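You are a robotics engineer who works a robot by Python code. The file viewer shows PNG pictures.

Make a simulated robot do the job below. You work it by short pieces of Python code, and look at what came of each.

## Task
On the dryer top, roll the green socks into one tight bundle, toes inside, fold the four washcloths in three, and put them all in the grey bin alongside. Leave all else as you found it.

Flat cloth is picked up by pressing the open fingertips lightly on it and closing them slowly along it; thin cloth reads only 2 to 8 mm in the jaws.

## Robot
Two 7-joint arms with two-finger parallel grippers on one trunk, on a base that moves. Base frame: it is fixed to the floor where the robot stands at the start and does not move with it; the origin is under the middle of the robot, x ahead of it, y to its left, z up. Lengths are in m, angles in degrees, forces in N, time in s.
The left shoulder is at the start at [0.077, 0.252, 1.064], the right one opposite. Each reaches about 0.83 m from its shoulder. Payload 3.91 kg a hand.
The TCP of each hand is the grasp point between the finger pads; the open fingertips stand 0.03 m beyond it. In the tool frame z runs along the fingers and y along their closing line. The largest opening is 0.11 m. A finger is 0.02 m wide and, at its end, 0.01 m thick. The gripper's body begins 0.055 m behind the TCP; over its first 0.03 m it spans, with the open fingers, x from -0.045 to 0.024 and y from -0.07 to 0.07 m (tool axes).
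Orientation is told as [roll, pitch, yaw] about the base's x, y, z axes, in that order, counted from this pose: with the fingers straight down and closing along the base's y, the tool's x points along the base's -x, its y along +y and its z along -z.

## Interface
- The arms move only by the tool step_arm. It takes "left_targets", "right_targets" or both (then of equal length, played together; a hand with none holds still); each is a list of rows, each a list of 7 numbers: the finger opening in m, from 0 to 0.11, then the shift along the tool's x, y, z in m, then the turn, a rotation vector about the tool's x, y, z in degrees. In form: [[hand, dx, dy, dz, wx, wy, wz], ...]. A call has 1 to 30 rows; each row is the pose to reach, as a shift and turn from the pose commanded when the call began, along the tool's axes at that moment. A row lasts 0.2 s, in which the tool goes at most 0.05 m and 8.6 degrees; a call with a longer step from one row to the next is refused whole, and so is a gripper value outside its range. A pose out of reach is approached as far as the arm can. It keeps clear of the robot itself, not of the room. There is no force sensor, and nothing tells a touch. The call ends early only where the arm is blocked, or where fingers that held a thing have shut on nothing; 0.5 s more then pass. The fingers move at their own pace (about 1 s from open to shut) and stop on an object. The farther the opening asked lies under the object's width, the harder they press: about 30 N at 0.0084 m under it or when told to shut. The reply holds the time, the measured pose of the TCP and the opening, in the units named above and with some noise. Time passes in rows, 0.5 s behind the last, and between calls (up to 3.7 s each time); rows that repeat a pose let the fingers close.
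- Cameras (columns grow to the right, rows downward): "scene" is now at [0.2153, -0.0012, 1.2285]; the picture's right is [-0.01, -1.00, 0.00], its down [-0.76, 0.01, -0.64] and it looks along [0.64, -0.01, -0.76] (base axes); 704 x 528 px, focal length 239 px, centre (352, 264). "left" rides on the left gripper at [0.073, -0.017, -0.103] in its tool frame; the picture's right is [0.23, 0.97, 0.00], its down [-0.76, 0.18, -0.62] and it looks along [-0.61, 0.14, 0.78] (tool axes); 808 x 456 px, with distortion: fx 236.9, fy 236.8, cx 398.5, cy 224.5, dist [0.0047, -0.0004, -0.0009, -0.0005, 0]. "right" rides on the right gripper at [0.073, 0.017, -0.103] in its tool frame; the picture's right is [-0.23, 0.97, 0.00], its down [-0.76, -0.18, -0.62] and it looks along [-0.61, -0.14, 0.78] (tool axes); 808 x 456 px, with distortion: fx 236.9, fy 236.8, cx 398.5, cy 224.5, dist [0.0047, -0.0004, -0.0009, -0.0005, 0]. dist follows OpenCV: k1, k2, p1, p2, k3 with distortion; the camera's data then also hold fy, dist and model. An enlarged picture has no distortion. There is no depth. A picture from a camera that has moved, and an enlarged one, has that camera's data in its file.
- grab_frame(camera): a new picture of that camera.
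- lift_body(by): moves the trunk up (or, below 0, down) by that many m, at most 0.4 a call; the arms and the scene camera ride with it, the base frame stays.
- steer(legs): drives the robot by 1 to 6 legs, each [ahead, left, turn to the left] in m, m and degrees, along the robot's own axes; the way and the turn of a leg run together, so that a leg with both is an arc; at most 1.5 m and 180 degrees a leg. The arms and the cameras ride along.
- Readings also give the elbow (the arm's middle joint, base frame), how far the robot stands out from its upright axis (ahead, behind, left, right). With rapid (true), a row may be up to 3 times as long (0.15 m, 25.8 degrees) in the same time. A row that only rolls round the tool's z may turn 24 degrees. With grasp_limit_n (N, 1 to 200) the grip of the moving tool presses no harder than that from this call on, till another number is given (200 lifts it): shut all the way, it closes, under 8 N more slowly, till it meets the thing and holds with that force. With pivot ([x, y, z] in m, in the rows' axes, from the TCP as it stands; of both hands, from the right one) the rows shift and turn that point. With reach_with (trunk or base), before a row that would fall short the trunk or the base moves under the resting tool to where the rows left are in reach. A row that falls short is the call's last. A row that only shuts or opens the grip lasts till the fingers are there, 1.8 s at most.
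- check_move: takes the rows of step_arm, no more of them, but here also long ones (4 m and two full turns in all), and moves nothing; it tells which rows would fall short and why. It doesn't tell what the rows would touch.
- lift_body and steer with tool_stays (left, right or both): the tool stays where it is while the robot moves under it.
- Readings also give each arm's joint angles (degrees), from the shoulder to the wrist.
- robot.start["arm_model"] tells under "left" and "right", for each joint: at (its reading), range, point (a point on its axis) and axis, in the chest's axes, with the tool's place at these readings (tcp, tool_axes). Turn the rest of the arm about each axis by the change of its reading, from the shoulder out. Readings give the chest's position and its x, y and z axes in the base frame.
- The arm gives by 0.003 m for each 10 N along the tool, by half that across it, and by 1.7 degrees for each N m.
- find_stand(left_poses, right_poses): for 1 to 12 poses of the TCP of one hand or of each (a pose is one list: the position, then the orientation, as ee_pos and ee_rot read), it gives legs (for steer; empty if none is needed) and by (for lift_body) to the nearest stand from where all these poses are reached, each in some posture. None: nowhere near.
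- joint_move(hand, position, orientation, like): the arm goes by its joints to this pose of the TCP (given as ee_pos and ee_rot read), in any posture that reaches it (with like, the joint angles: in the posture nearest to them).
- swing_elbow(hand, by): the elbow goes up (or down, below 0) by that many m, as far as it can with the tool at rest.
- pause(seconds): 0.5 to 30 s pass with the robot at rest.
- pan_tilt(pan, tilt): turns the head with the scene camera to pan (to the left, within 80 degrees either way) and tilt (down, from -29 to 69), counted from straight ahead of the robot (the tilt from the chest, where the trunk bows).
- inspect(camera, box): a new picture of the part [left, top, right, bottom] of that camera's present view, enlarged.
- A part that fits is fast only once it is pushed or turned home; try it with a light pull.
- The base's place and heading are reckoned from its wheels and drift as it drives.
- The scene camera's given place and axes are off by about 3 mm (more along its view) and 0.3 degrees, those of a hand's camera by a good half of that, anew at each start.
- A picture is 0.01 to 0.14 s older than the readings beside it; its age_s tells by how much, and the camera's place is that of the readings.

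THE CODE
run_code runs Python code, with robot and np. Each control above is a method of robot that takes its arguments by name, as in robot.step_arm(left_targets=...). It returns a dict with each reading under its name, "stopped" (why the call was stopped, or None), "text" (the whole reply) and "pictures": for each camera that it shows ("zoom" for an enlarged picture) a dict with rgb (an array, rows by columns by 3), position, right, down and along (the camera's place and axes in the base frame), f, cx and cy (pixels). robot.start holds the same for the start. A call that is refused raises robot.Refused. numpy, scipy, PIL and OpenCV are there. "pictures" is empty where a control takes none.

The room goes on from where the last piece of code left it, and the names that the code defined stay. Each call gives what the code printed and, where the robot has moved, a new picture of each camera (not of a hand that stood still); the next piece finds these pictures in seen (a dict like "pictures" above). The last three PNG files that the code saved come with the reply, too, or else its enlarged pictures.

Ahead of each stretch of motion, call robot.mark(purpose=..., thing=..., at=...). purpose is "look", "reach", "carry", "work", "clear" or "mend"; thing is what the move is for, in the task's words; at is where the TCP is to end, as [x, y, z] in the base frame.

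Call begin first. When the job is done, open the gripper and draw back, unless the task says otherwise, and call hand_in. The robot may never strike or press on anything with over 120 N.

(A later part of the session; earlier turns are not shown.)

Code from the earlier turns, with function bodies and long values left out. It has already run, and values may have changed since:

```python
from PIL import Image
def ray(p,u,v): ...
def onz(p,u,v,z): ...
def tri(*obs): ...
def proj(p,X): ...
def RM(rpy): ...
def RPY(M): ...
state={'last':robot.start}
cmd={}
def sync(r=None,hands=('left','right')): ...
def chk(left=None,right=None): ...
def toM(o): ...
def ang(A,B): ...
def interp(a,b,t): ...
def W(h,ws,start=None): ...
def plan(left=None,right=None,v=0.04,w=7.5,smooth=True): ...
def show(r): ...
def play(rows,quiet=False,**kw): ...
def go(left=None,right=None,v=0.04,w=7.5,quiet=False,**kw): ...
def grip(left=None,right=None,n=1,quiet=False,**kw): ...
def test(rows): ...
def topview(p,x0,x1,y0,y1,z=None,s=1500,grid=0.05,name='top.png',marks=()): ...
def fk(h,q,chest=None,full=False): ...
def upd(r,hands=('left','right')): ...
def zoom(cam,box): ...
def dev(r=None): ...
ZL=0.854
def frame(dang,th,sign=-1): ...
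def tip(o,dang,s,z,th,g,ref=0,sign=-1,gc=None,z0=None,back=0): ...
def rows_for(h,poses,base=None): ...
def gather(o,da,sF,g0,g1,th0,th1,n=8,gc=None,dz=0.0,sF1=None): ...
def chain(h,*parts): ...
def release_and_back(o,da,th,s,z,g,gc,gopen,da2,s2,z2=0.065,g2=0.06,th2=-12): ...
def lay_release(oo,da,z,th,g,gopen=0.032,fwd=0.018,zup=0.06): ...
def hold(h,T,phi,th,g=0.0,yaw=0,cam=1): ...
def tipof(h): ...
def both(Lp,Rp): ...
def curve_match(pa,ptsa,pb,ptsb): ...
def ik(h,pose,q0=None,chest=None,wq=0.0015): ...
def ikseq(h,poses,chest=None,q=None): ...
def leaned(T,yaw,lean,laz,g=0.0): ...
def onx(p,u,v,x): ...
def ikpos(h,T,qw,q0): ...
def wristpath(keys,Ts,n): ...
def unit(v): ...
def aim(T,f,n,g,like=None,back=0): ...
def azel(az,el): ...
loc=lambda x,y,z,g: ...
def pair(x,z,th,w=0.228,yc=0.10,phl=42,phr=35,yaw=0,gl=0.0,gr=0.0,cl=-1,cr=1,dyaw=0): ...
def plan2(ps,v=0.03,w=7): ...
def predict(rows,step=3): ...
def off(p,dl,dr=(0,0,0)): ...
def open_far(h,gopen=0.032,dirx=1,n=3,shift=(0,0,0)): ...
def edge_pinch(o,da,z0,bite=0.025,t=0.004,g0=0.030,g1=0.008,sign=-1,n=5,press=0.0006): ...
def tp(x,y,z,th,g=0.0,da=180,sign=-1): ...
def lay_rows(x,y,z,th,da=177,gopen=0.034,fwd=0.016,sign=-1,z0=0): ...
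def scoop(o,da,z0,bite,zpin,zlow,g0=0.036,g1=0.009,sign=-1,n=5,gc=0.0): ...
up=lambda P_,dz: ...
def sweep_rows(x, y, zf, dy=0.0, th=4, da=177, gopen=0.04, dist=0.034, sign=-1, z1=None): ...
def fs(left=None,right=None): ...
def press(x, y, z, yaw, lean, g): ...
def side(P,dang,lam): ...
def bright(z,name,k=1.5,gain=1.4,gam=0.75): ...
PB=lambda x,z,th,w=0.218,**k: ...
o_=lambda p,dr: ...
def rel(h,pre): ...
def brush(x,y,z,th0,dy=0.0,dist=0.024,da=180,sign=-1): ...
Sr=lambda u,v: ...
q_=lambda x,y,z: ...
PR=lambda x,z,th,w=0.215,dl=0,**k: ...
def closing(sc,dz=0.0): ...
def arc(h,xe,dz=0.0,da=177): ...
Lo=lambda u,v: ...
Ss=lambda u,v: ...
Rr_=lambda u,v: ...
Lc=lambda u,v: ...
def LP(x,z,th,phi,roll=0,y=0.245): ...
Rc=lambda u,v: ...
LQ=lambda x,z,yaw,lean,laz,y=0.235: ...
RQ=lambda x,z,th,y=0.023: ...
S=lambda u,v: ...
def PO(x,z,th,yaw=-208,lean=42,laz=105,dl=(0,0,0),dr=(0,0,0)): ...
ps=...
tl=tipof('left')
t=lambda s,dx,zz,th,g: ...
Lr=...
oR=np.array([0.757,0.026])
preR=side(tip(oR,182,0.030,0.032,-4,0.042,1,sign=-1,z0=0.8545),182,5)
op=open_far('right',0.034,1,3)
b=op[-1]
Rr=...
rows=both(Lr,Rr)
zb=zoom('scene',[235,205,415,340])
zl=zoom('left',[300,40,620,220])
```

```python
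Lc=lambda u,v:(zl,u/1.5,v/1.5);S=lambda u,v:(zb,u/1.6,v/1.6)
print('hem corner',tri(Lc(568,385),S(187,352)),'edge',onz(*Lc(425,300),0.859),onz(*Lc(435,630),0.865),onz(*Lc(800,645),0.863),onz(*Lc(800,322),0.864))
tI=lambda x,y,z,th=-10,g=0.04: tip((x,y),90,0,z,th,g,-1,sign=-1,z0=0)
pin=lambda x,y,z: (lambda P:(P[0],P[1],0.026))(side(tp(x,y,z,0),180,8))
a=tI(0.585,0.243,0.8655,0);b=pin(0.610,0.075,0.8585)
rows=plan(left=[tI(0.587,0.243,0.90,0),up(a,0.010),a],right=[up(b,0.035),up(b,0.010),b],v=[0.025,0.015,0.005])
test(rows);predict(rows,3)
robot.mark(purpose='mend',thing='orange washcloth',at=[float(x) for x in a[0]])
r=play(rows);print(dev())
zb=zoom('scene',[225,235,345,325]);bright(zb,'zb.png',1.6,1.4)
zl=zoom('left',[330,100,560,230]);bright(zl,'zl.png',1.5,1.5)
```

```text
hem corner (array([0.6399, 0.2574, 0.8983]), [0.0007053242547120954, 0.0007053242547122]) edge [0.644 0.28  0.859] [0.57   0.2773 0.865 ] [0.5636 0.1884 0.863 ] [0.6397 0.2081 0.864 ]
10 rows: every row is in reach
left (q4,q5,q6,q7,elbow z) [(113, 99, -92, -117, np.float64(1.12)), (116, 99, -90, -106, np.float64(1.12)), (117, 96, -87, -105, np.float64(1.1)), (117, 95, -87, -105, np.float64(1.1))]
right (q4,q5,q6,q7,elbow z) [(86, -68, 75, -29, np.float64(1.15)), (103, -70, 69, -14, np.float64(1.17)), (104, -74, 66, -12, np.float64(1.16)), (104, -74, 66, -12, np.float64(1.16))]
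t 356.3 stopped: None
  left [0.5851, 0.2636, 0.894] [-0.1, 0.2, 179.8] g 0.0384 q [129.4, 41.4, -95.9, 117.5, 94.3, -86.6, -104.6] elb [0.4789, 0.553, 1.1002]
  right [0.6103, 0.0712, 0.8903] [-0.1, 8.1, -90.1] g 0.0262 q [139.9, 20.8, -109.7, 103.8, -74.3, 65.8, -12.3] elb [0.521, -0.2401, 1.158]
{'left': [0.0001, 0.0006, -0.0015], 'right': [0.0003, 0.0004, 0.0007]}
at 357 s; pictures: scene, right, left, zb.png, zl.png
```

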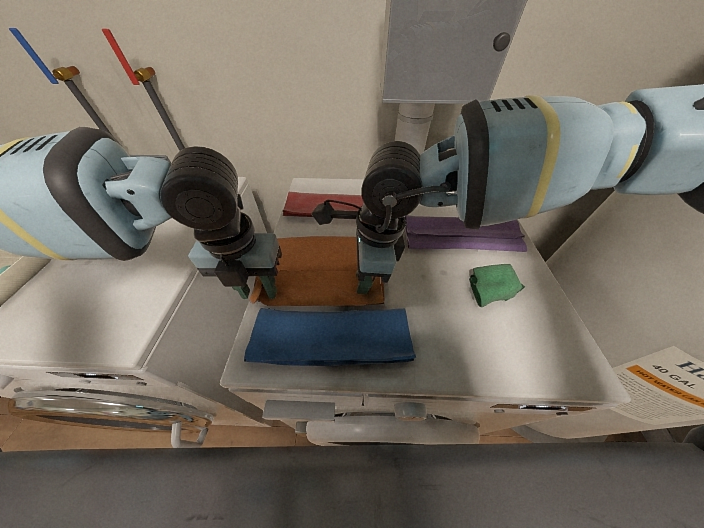

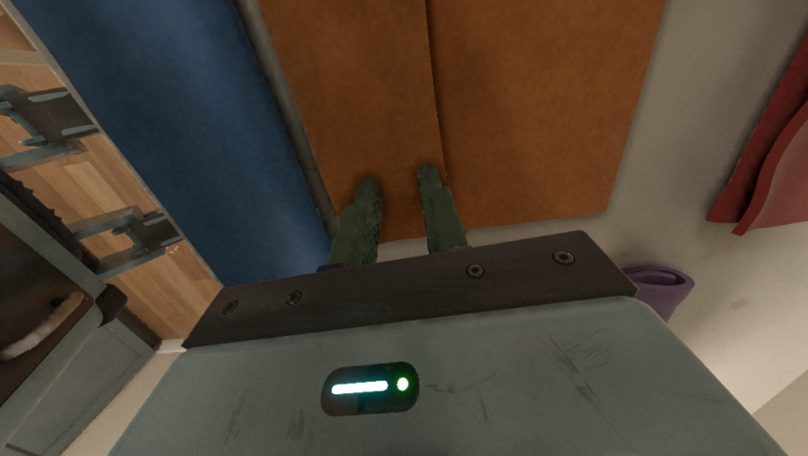

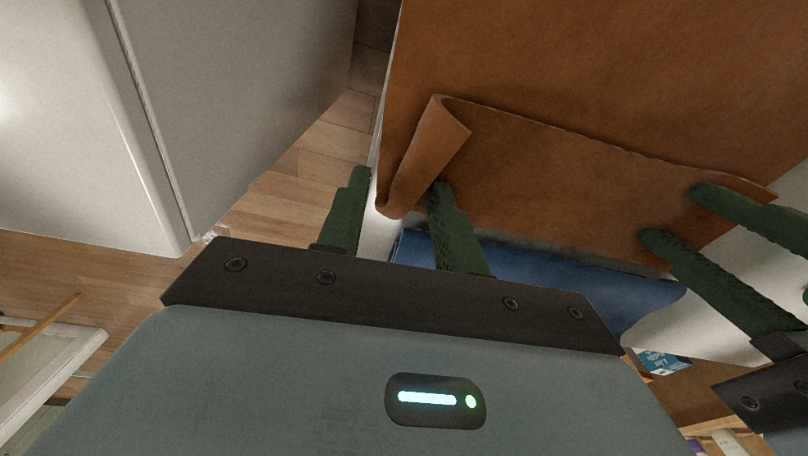

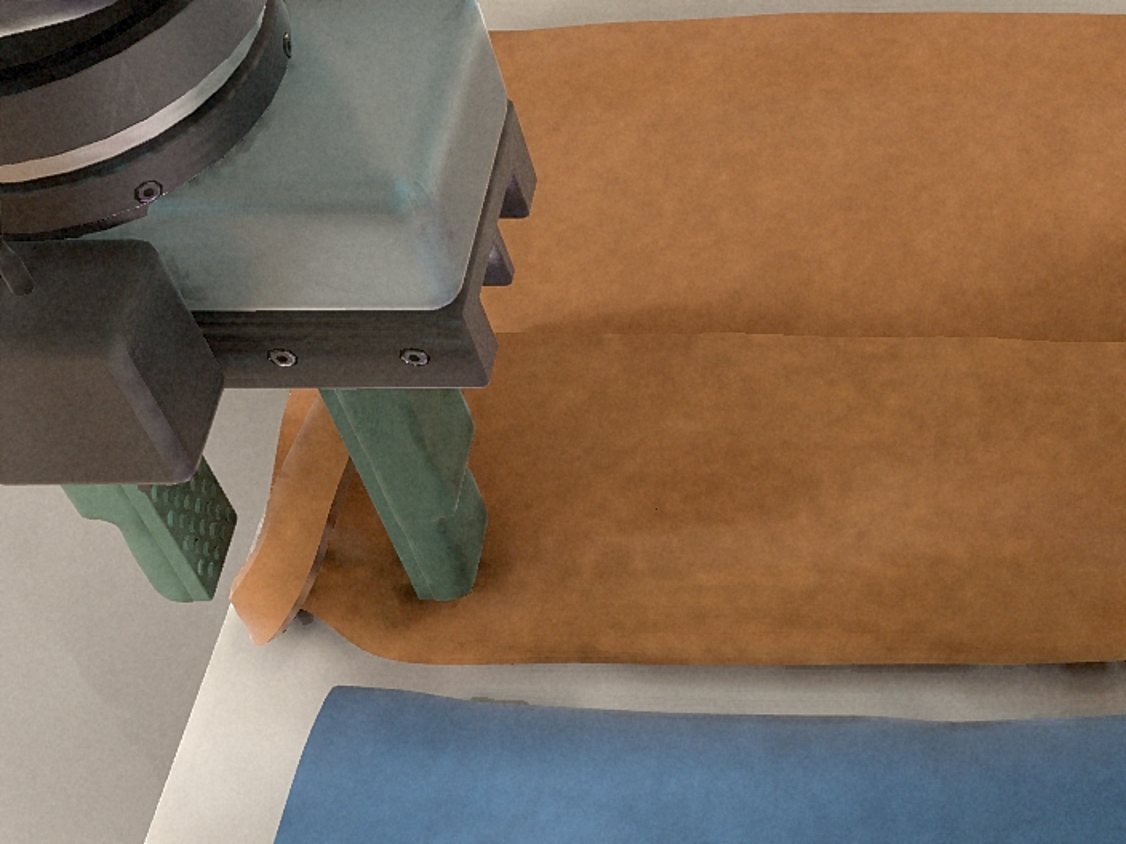

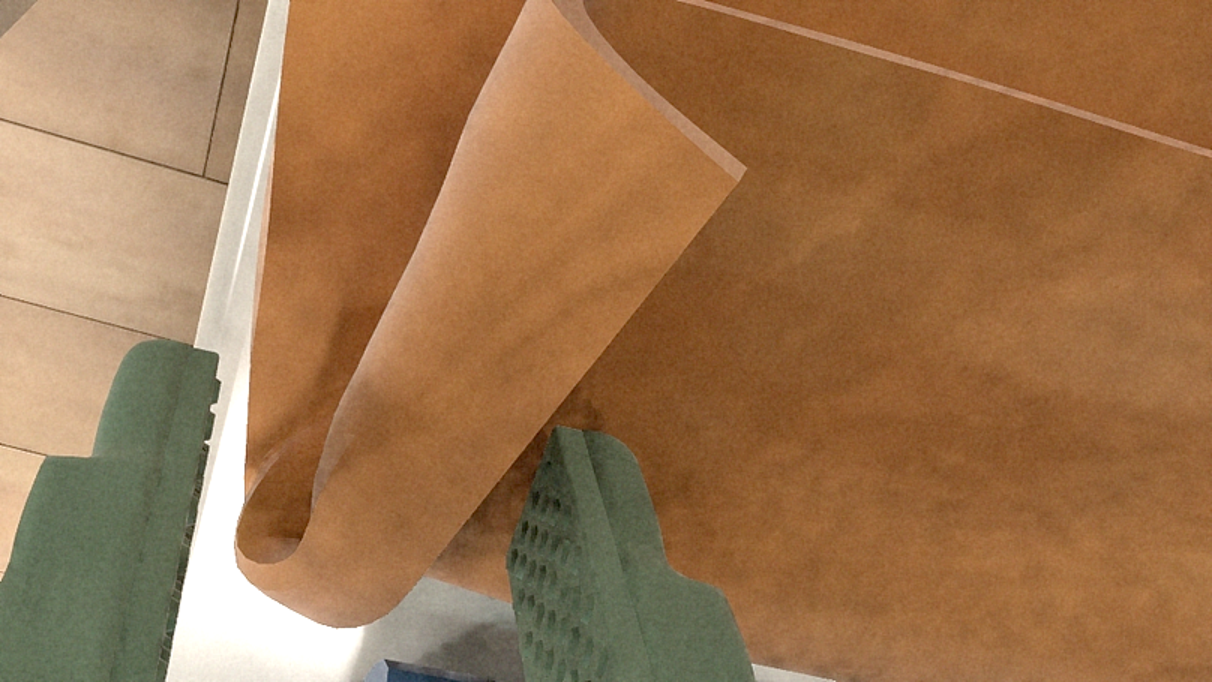

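```python
a1=tI(0.588,0.279,0.8660,0);b1=pin(0.618,0.050,0.8577)
rows=plan(left=[tI(0.585,0.246,0.8660,0),a1],right=[pin(0.610,0.073,0.8577),b1],v=0.005)
robot.mark(purpose='mend',thing='orange washcloth',at=[float(x) for x in a1[0]])
r=play(rows);print(dev())
zb=zoom('scene',[225,225,365,330]);bright(zb,'zb.png',1.6,1.4)
zl=zoom('left',[350,70,650,240]);bright(zl,'zl.png',1.5,1.5)
```

```text
t 358.7 stopped: None
  left [0.5877, 0.2999, 0.8951] [0.0, 0.3, 179.7] g 0.0384 q [129.1, 47.4, -95.5, 118.6, 93.9, -87.4, -109.5] elb [0.4569, 0.58, 1.096]
  right [0.6178, 0.0467, 0.8899] [0.0, 8.3, -90.0] g 0.026 q [139.7, 24.6, -110.1, 104.7, -74.7, 66.3, -15.3] elb [0.5151, -0.2621, 1.154]
{'left': [-0.0003, 0.0009, -0.0009], 'right': [-0.0002, 0.0009, 0.0011]}
at 359 s; pictures: scene, right, left, zb.png, zl.png
```

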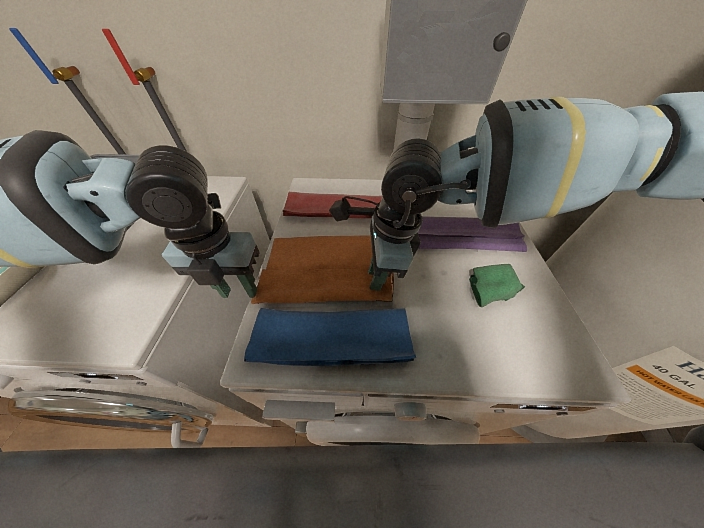

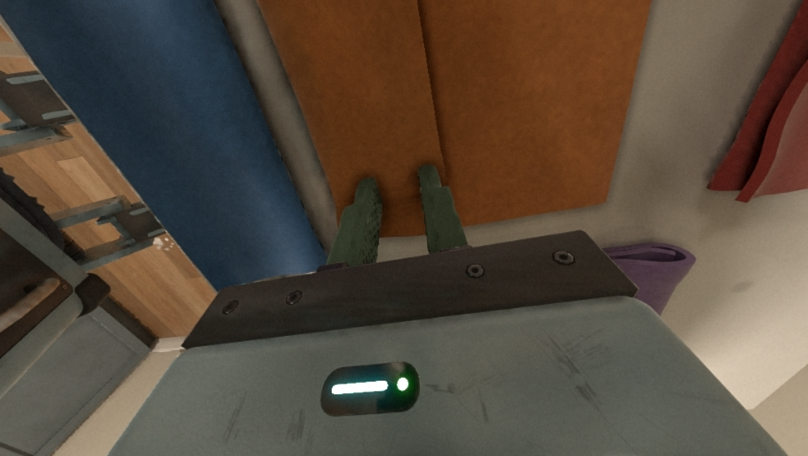

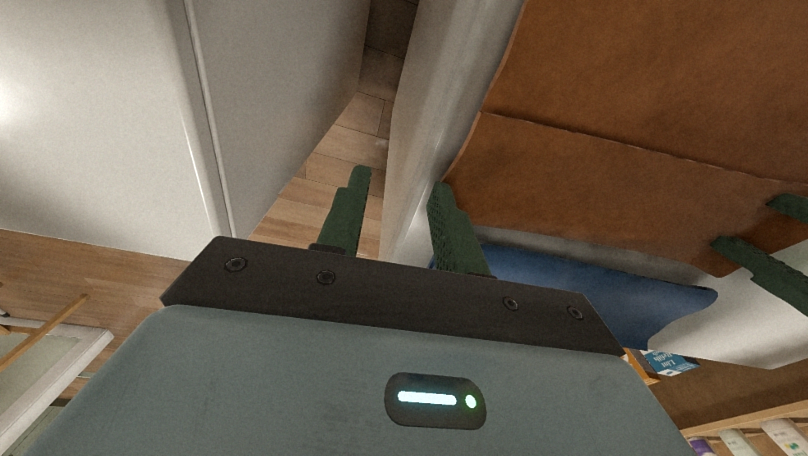

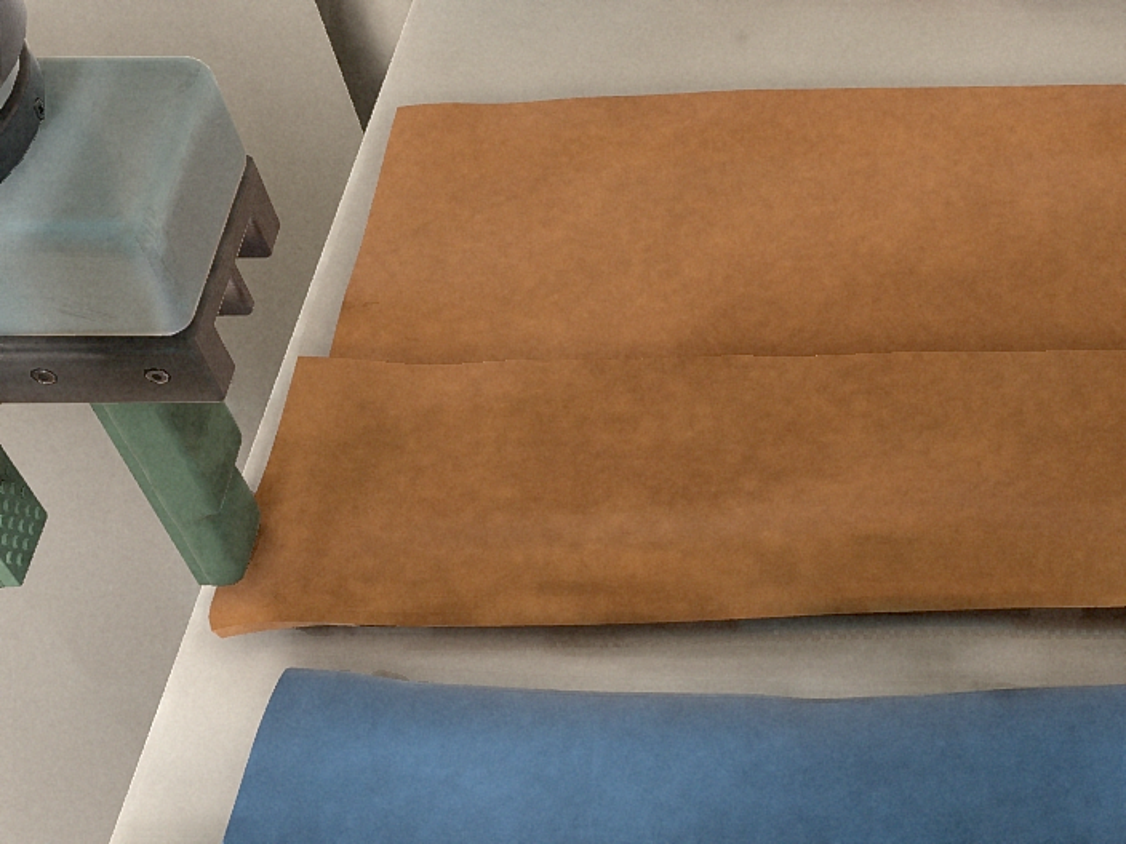

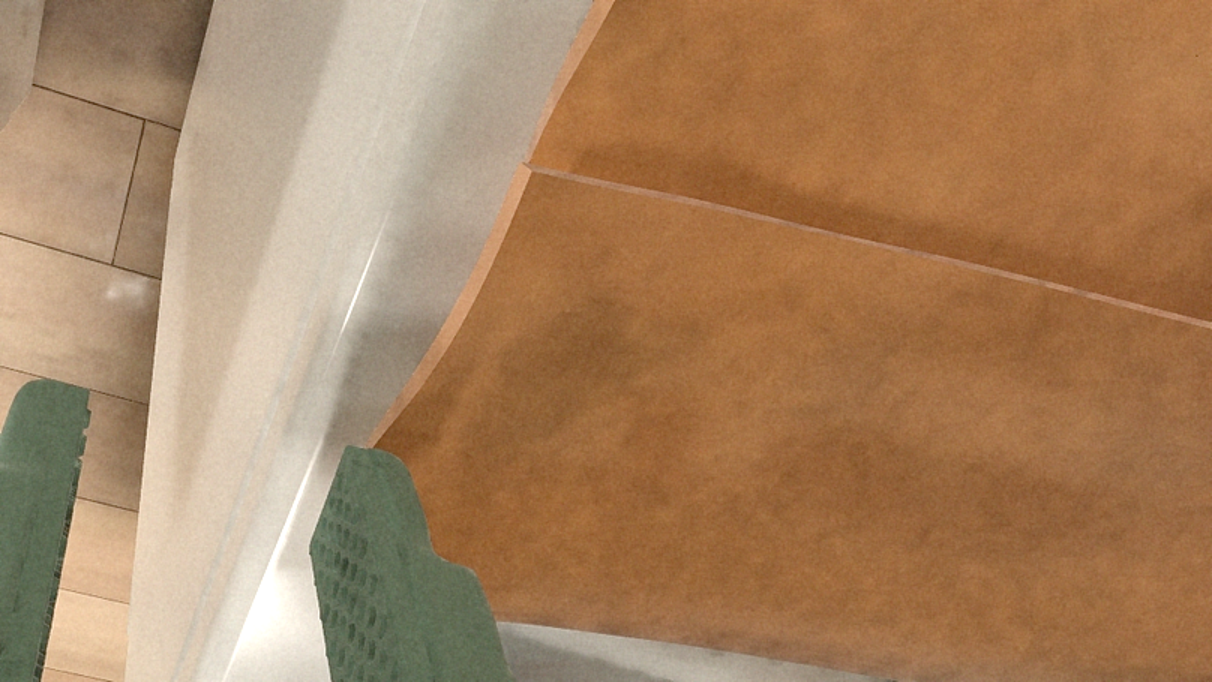

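```python
S=lambda u,v:(zb,u/1.6,v/1.6)
cl=onz(*S(397,107),0.858);cr=onz(seen['right'],606,202,0.859);print(cl,onz(*S(1100,85),0.858),cr)
oL=np.array([cl[0]-0.005,cl[1]-0.008-0.014]);oR=np.array([cr[0],cr[1]+0.014])
preL=side(tip(oL,183,0.030,0.03,-4,0.042,1,sign=-1,z0=ZL),183,-3)
preR=side(tip(oR,181,0.030,0.03,-4,0.042,1,sign=-1,z0=0.8545),181,4)
Lr=chain('left',([up(cmd['left'],0.025)],0.015,7),([preL],0.03,8.4))['left']
Rr=chain('right',([up(cmd['right'],0.028)],0.015,7),([preR],0.012,7))['right']
rows=both(Lr,Rr);test(rows)
robot.mark(purpose='reach',thing='orange washcloth',at=[float(x) for x in preR[0]])
r=play(rows)
zb=zoom('scene',[235,205,415,340]);bright(zb,'zb.png',1.6,1.4)
topview(zb,0.53,0.80,-0.06,0.33,z=0.862,s=2500,grid=0.02)
```

```text
[0.7436 0.2717 0.858 ] [0.75   0.0745 0.858 ] [0.7449 0.0119 0.859 ]
14 rows: every row is in reach
t 361.9 stopped: None
  left [0.732, 0.2506, 0.9122] [-3.9, -3.1, -86.9] g 0.0414 q [129.8, 26.1, -97.0, 76.0, 102.7, -88.3, -38.0] elb [0.521, 0.4751, 1.1059]
  right [0.7377, 0.024, 0.9126] [-4.2, 4.1, -88.8] g 0.0422 q [135.8, 14.7, -108.4, 68.3, -65.9, 81.3, -42.0] elb [0.535, -0.206, 1.1369]
at 362 s; pictures: scene, right, left, zb.png, top.png
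```

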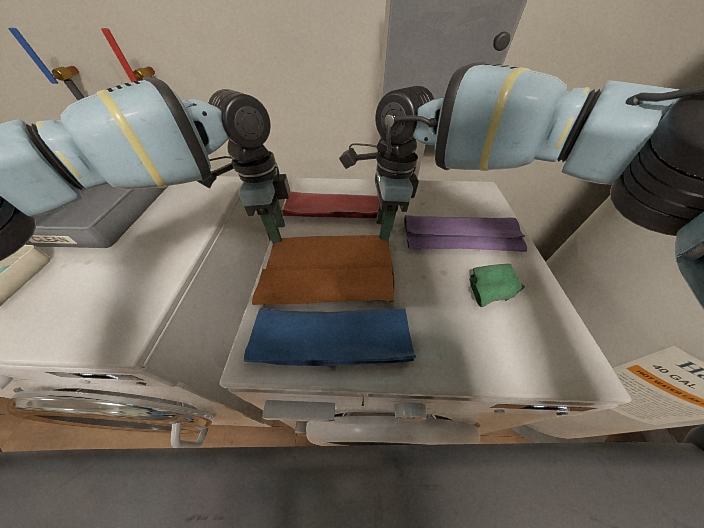

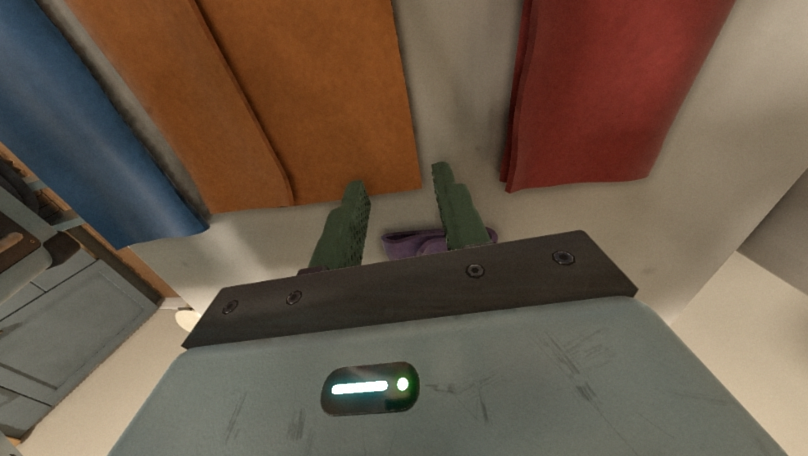

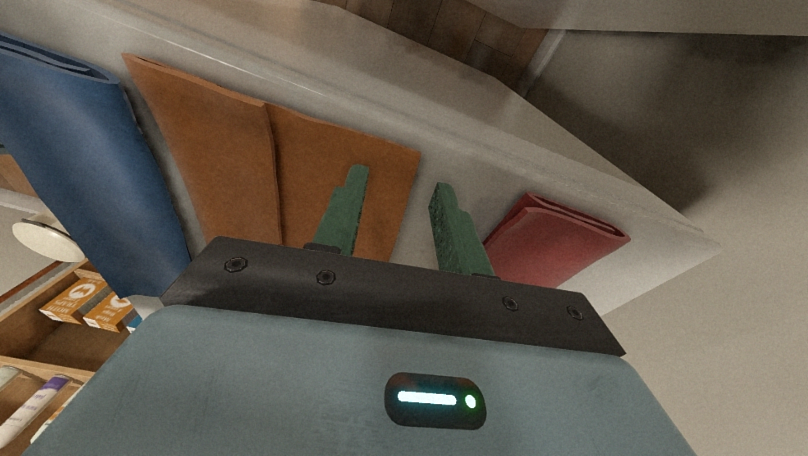

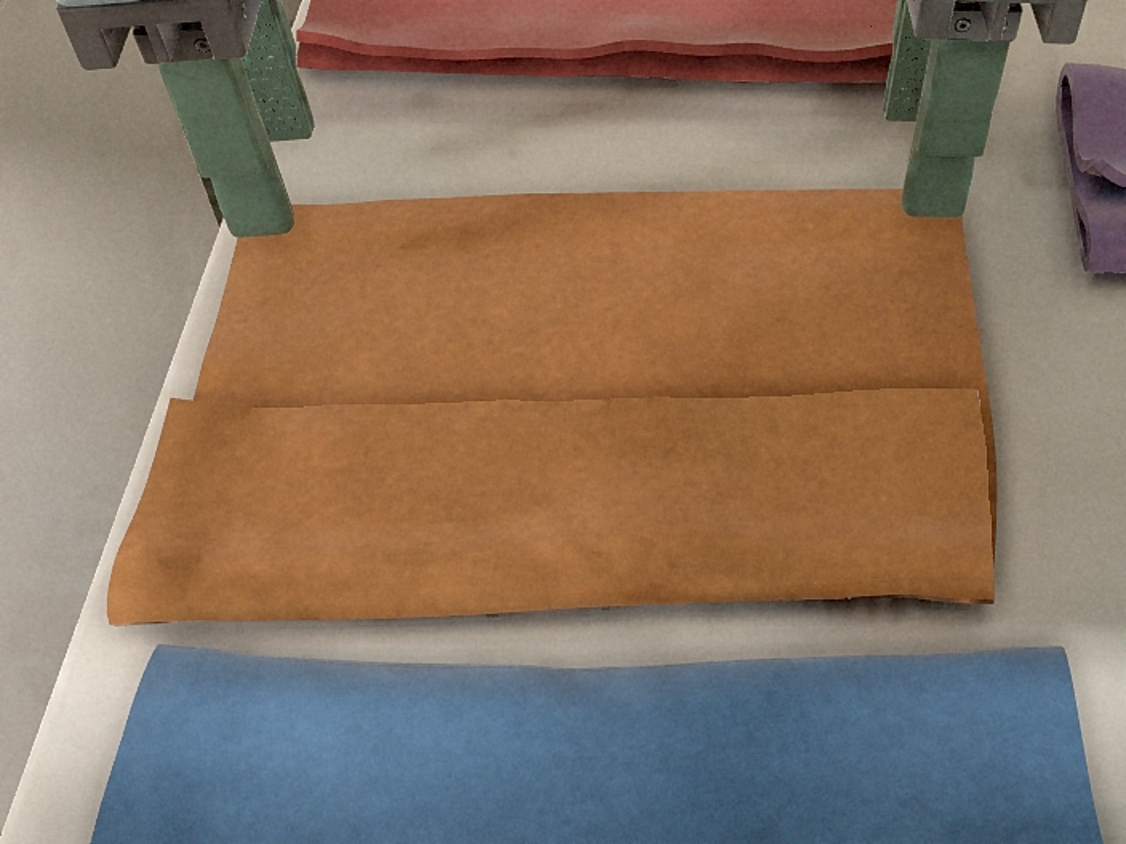

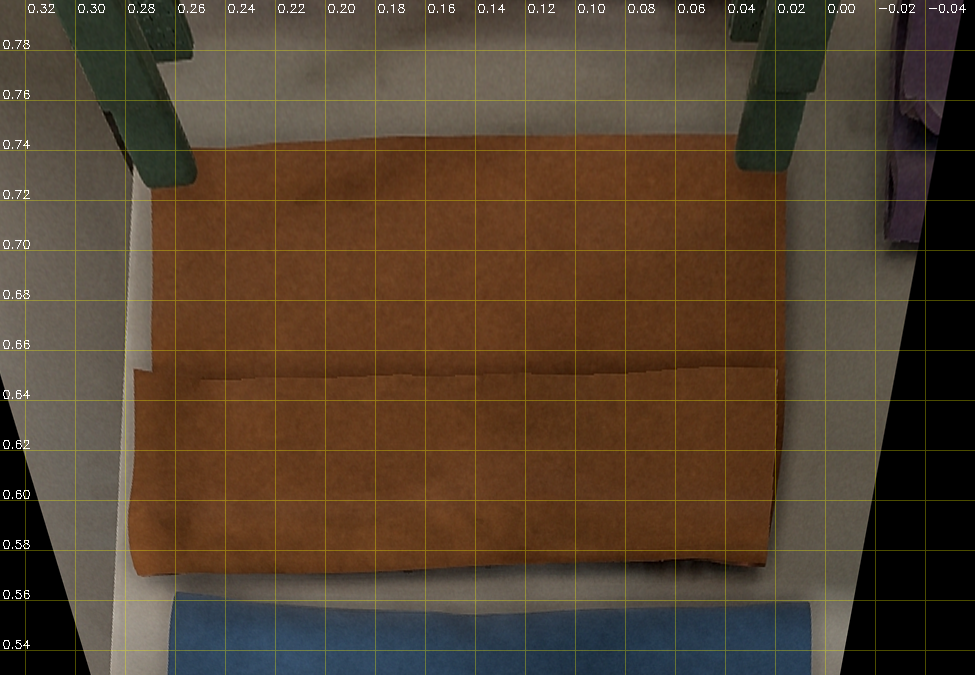

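```python
pl=robot.grab_frame(camera='left')['pictures']['left'];pr=robot.grab_frame(camera='right')['pictures']['right']
cl=onz(pl,419,153,0.859);cr=onz(pr,421,189,0.859)
print(cl,onz(pl,387,255,0.859),cr,onz(pr,393,20,0.859))
print('flap',onz(pl,266,104,0.864),onz(pr,293,205,0.864),'fold',onz(pl,123,55,0.862),onz(pr,212,213,0.862))
oL=np.array([cl[0],cl[1]-0.015]);oR=np.array([cr[0],cr[1]+0.014])
scL=[side(P,181,-2) for P in scoop(oL,181,0.8535,0.030,0.0022,0.0003,g0=0.042,g1=0.009,sign=-1,n=6)]
scR=[side(P,180,2) for P in scoop(oR,180,0.8521,0.030,0.0022,0.0003,g0=0.042,g1=0.009,sign=-1,n=6)]
rows=plan(left=[up(scL[0],0.008),scL[0]],right=[up(scR[0],0.008),scR[0]],v=[0.015,0.005])
r=play(rows);print(dev())
zl=zoom('left',[290,110,510,235]);zr=zoom('right',[290,110,510,235])
bright({'rgb':np.vstack([zl['rgb'],zr['rgb']])},'h.png',1.2,1.6)
```

```text
[0.7382 0.264  0.859 ] [0.7429 0.1577 0.859 ] [0.7469 0.0102 0.859 ] [0.7469 0.1074 0.859 ]
flap [0.6414 0.2666 0.864 ] [0.6453 0.0147 0.864 ] fold [0.5637 0.2678 0.862 ] [0.5681 0.017  0.862 ]
t 363.2 stopped: None
  left [0.73, 0.2507, 0.8875] [-2.0, -2.3, -88.9] g 0.0414 q [128.6, 26.5, -99.3, 78.4, 100.2, -84.6, -38.2] elb [0.5211, 0.478, 1.099]
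  right [0.7388, 0.0236, 0.8852] [-2.0, 2.2, -89.8] g 0.0422 q [134.3, 14.4, -110.4, 70.2, -69.5, 77.8, -38.9] elb [0.5368, -0.2039, 1.128]
{'left': [-0.0003, 0.0008, 0.0023], 'right': [-0.0002, 0.0004, 0.0014]}
at 363 s; pictures: scene, right, left, h.png
```

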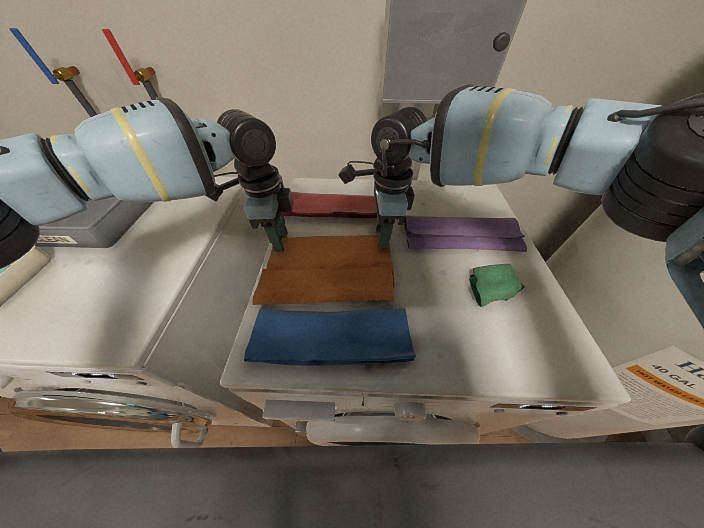

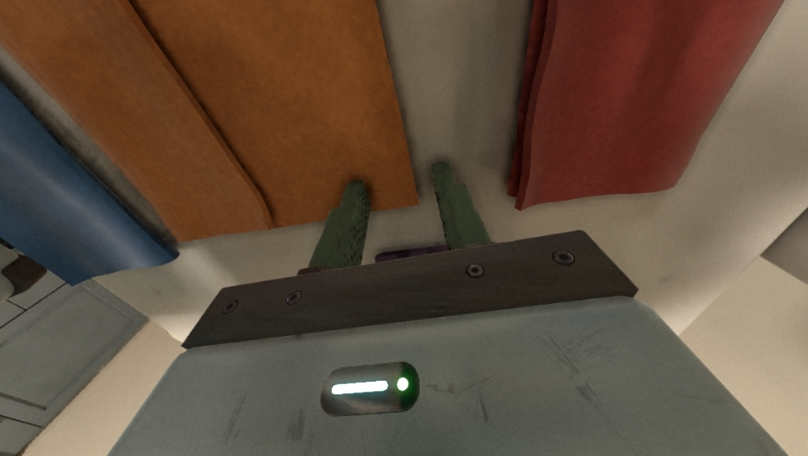

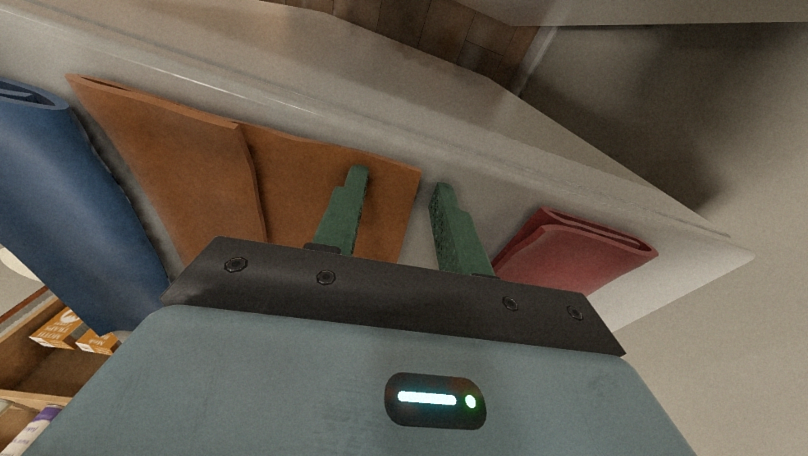

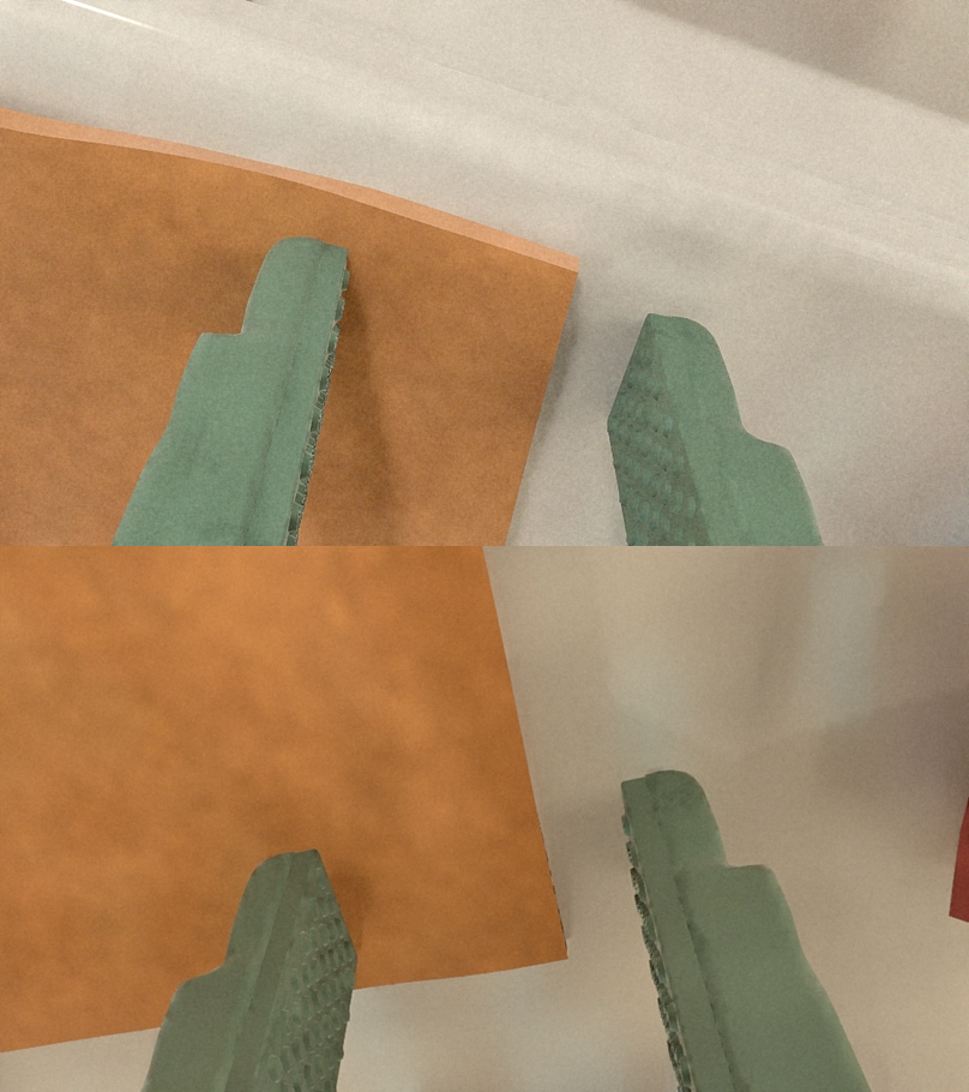

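```python
import inspect as _i
print(dev())
print(state['last']['text'][:1500])
```

```text
{'left': [-0.0003, 0.0008, 0.0023], 'right': [-0.0002, 0.0004, 0.0014]}
clock: 363.2
left_ee_pos: [0.73, 0.2507, 0.8875]
left_ee_rot: [-2.0, -2.3, -88.9]
left_grip_width: 0.0414
left_joint angles: [128.6, 26.5, -99.3, 78.4, 100.2, -84.6, -38.2]
left_elbow: [0.5211, 0.478, 1.099]
right_ee_pos: [0.7388, 0.0236, 0.8852]
right_ee_rot: [-2.0, 2.2, -89.8]
right_grip_width: 0.0422
right_joint angles: [134.3, 14.4, -110.4, 70.2, -69.5, 77.8, -38.9]
right_elbow: [0.5368, -0.2039, 1.128]
left joints allow a turn about the tool's z of: [130.0, -210.0]
right joints allow a turn about the tool's z of: [220.0, -130.0]
trunk travel left (down, up): [-0.33, 0.184]
robot x, y, heading: [0.1364, 0.1017, 0.2]
stands out: [0.66, 0.31, 0.45, 0.38]
chest position: [0.1948, 0.1028, 1.0783]
chest axes: [[0.8491, 0.0014, -0.5282], [-0.0017, 1.0, 0.0], [0.5282, 0.0009, 0.8491]]
head pan, tilt: [-0.9, 49.9]
at 363 s; pictures: none, as the robot has not moved
```

```python
print(len(scL),[ (p.round(4).tolist(),round(g,4)) for p,M,g in closing(scL)])
print(len(scR),[ (p.round(4).tolist(),round(g,4)) for p,M,g in closing(scR)])
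```

```text
8 [([0.7277, 0.2498, 0.8852], np.float64(0.0365)), ([0.7251, 0.2498, 0.8853], np.float64(0.031)), ([0.7226, 0.2497, 0.8853], np.float64(0.0255)), ([0.7201, 0.2497, 0.8853], np.float64(0.02)), ([0.7179, 0.2496, 0.8853], np.float64(0.0145)), ([0.7158, 0.2496, 0.8854], 0.0), ([0.7158, 0.2496, 0.8854], 0.0)]
8 [([0.7364, 0.0232, 0.8838], np.float64(0.0365)), ([0.7338, 0.0232, 0.8839], np.float64(0.031)), ([0.7313, 0.0232, 0.8839], np.float64(0.0255)), ([0.7288, 0.0232, 0.8839], np.float64(0.02)), ([0.7265, 0.0232, 0.8839], np.float64(0.0145)), ([0.7245, 0.0232, 0.884], 0.0), ([0.7245, 0.0232, 0.884], 0.0)]
at 363 s; pictures: none, as the robot has not moved
```

```python
robot.mark(purpose='reach',thing='orange washcloth, far corners',at=[0.72,0.137,0.885])
play({'left':closing(scL),'right':closing(scR)},grasp_limit_n=20)
print(dev())
a=zoom('left',[330,130,470,209]);b=zoom('right',[330,140,470,219])
Image.fromarray(np.concatenate([a['rgb'],b['rgb']],0)).save('bites.png')
```

```text
t 364.8 stopped: None
  left [0.7162, 0.2496, 0.8878] [-5.6, -2.0, -89.1] g 0.0048 q [128.3, 26.7, -98.7, 79.0, 102.4, -87.2, -38.0] elb [0.5209, 0.4779, 1.098]
  right [0.7252, 0.0231, 0.8852] [-6.0, 1.9, -90.1] g 0.005 q [133.9, 14.5, -109.8, 70.3, -67.1, 80.8, -38.9] elb [0.5371, -0.2049, 1.1259]
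{'left': [0.0004, -0.0, 0.0024], 'right': [0.0007, -0.0001, 0.0012]}
at 365 s; pictures: scene, right, left, bites.png
```

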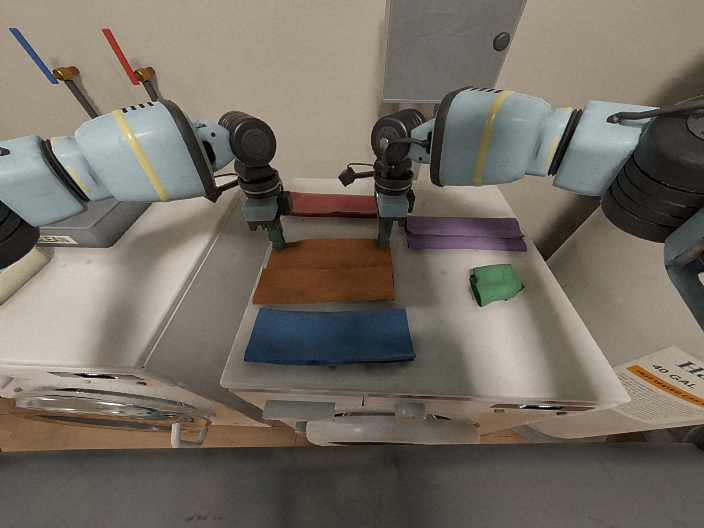

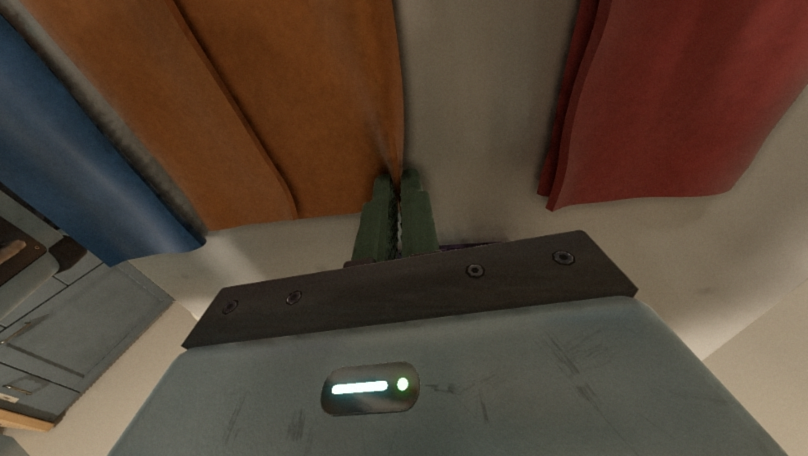

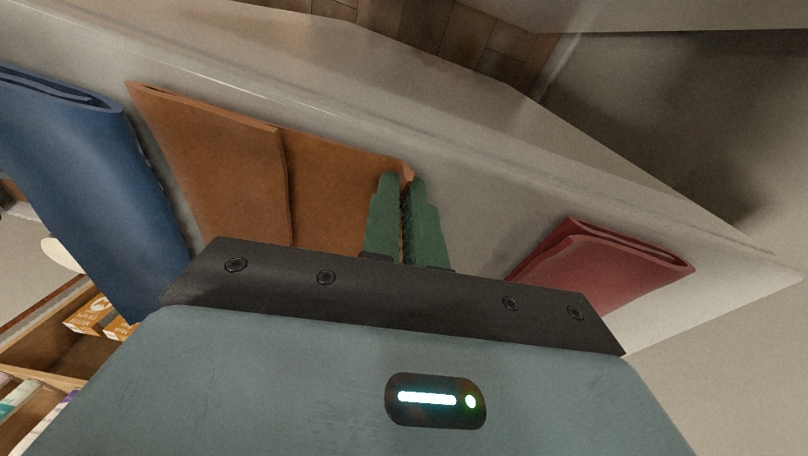

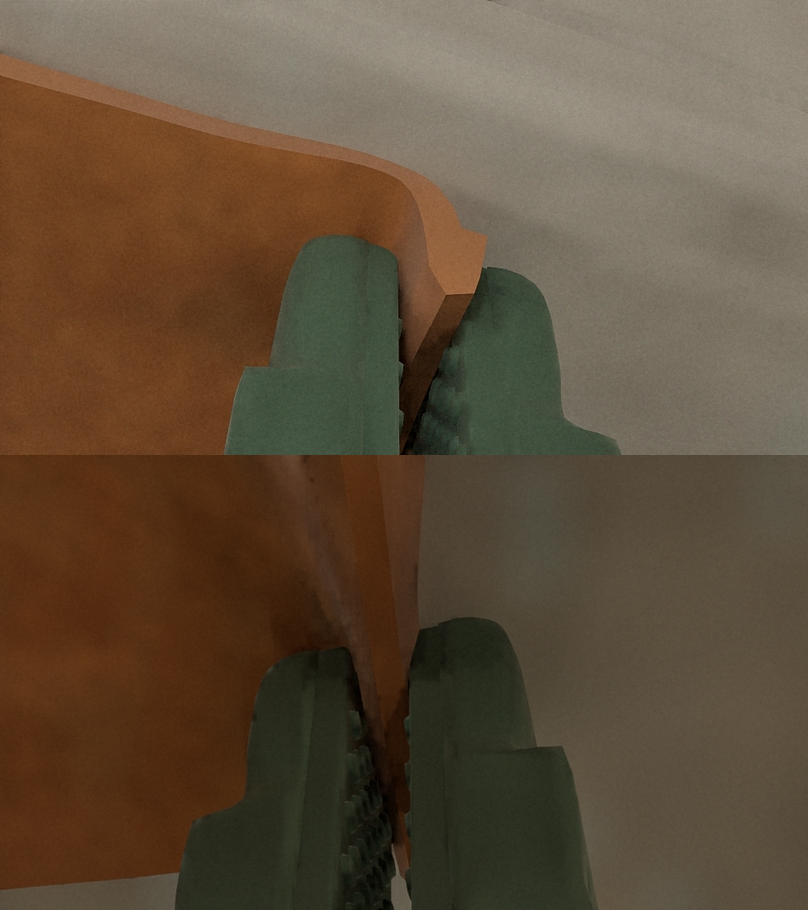

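```python
print(tipof('left'),tipof('right'))
rows=plan(left=arc('left',0.592,0.001,da=180),right=arc('right',0.592,0,da=180),v=0.016,w=6)
predict(rows)
robot.mark(purpose='work',thing='orange washcloth, second fold',at=[0.578,0.137,0.907])
play(rows)
print(dev())
z=zoom('scene',[230,210,430,360]);Image.fromarray(z['rgb']).save('z.png')
```

```text
[0.7127 0.2485 0.8556] [0.7214 0.0242 0.8542]
left (q4,q5,q6,q7,elbow z) [(88, 100, -88, -32, np.float64(1.12)), (104, 94, -85, -22, np.float64(1.14)), (120, 84, -83, -9, np.float64(1.14)), (134, 69, -83, 4, np.float64(1.13)), (137, 64, -84, 8, np.float64(1.12))]
right (q4,q5,q6,q7,elbow z) [(81, -70, 80, -31, np.float64(1.16)), (98, -76, 75, -19, np.float64(1.19)), (114, -88, 71, -3, np.float64(1.21)), (128, -105, 72, 16, np.float64(1.2)), (131, -110, 73, 21, np.float64(1.2))]
t 367.9 stopped: None
  left [0.5766, 0.2488, 0.9067] [29.8, -0.2, -89.8] g 0.0044 q [136.6, 41.1, -104.4, 137.3, 64.1, -82.4, 9.5] elb [0.475, 0.552, 1.1289]
  right [0.5765, 0.0244, 0.906] [29.9, 0.1, -90.1] g 0.0042 q [149.4, 23.1, -115.7, 131.1, -110.0, 71.8, 22.0] elb [0.5001, -0.2539, 1.2019]
{'left': [-0.0004, 0.0003, -0.0013], 'right': [-0.0005, 0.0002, -0.001]}
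at 368 s; pictures: scene, right, left, z.png
```

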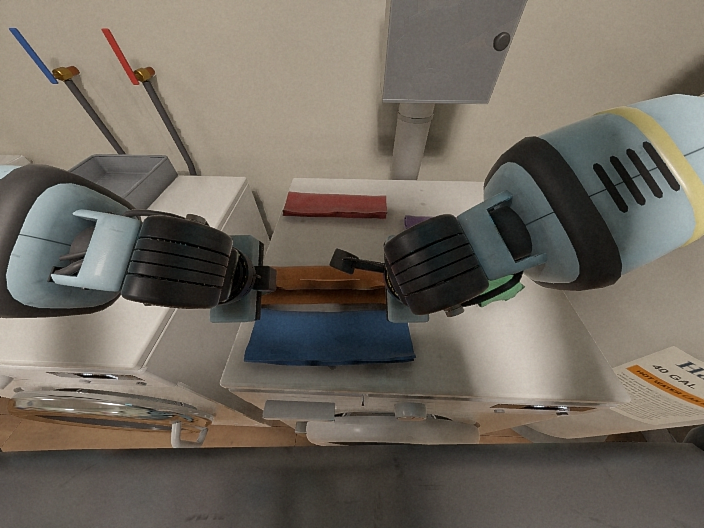

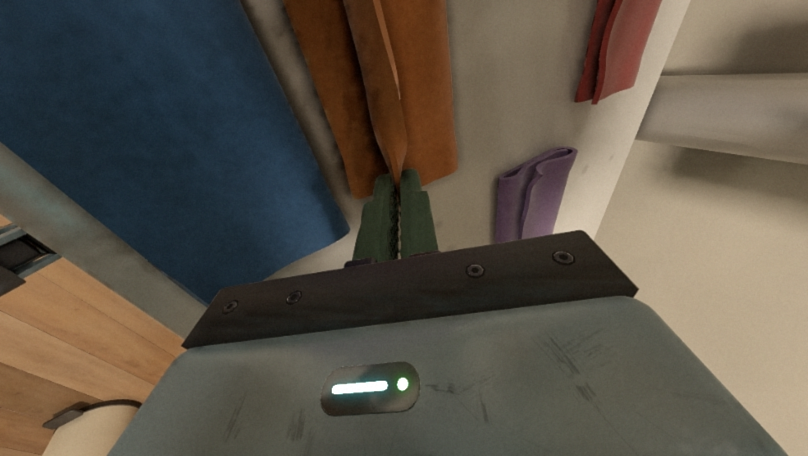

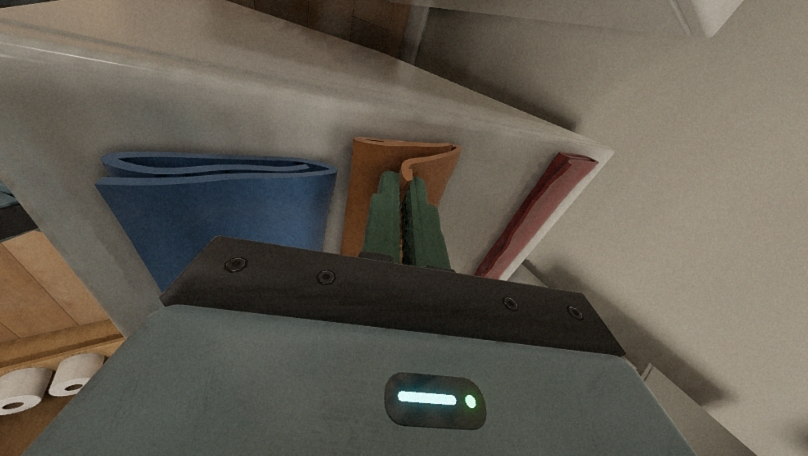

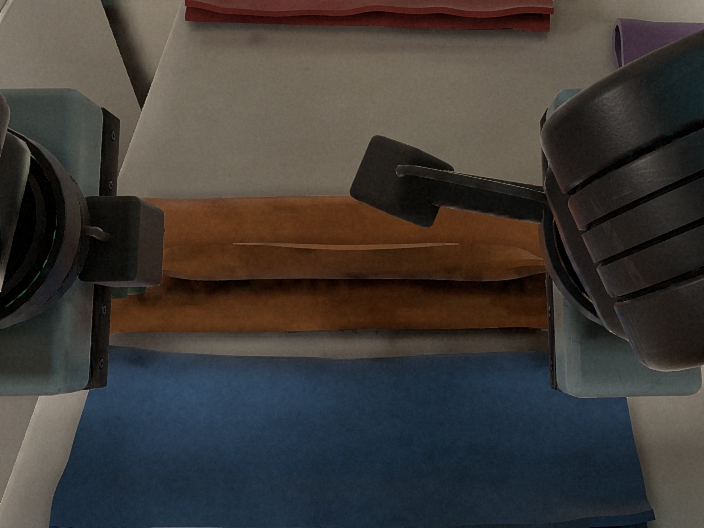

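```python
a=zoom('left',[320,110,490,206]);b=zoom('right',[250,0,560,220])
Image.fromarray(a['rgb']).save('a.png');bright(b,'b.png',1,1.6,0.8) if 0 else Image.fromarray(np.clip(b['rgb']*1.7,0,255).astype(np.uint8)).save('b.png')
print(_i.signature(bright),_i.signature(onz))
s=seen['scene']
z=zoom('scene',[230,210,430,360])
for uv in [(170,199),(340,197),(530,200),(240,243),(350,246),(450,243),(350,280),(150,331),(350,329),(540,328)]:
    print(uv,onz(z,uv,0.867).round(4),onz(z,uv,0.88).round(4))
```

```text
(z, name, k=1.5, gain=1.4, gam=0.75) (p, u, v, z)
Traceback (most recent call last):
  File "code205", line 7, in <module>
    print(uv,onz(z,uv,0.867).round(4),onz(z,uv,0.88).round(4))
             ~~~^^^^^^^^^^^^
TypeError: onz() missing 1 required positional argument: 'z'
at 368 s; pictures: a.png, b.png
```

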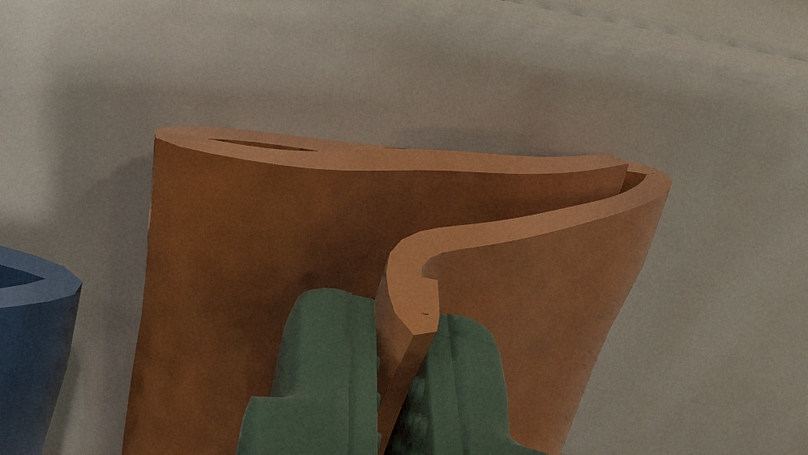

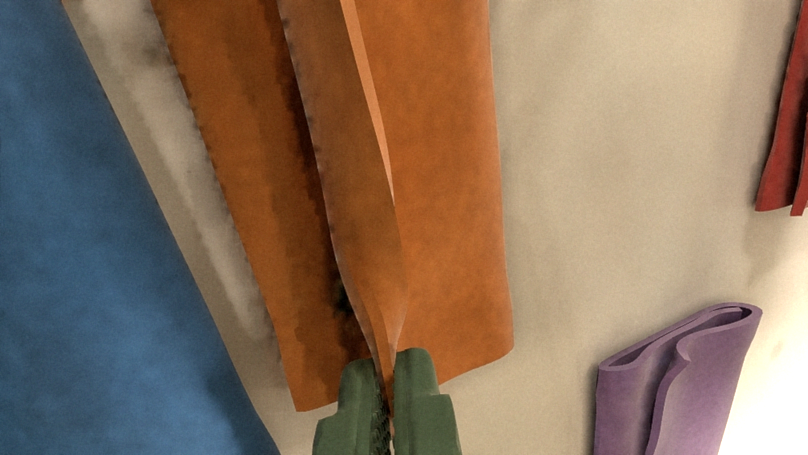

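```python
tl,tr=tipof('left'),tipof('right')
rows={'left':[tp(tl[0]-0.003,tl[1]+0.0028,0.882,35,0,180)],'right':[tp(tr[0]-0.003,tr[1]-0.0028,0.881,35,0,180)]}
predict(rows,1)
play(rows)
print(dev())
z=zoom('scene',[230,210,430,360]);Image.fromarray(np.clip(z['rgb']*1.5,0,255).astype(np.uint8)).save('z.png')
b=zoom('right',[250,0,560,220]);Image.fromarray(np.clip(b['rgb']*1.7,0,255).astype(np.uint8)).save('b.png')
```

```text
left (q4,q5,q6,q7,elbow z) [(141, 57, -85, 13, np.float64(1.13)), (141, 57, -85, 13, np.float64(1.13))]
right (q4,q5,q6,q7,elbow z) [(135, -117, 75, 28, np.float64(1.2)), (135, -117, 75, 28, np.float64(1.2))]
t 368.6 stopped: None
  left [0.5714, 0.2514, 0.906] [34.9, -0.4, -89.9] g 0.0044 q [136.0, 41.5, -105.7, 141.1, 57.0, -84.3, 13.6] elb [0.4741, 0.5541, 1.1251]
  right [0.5714, 0.0216, 0.9056] [35.1, 0.1, -90.1] g 0.0042 q [149.5, 22.2, -116.8, 134.8, -116.6, 74.7, 28.0] elb [0.5011, -0.2499, 1.2029]
{'left': [-0.0004, 0.0001, -0.0006], 'right': [-0.0004, 0.0002, 0.0]}
at 369 s; pictures: scene, right, left, z.png, b.png
```

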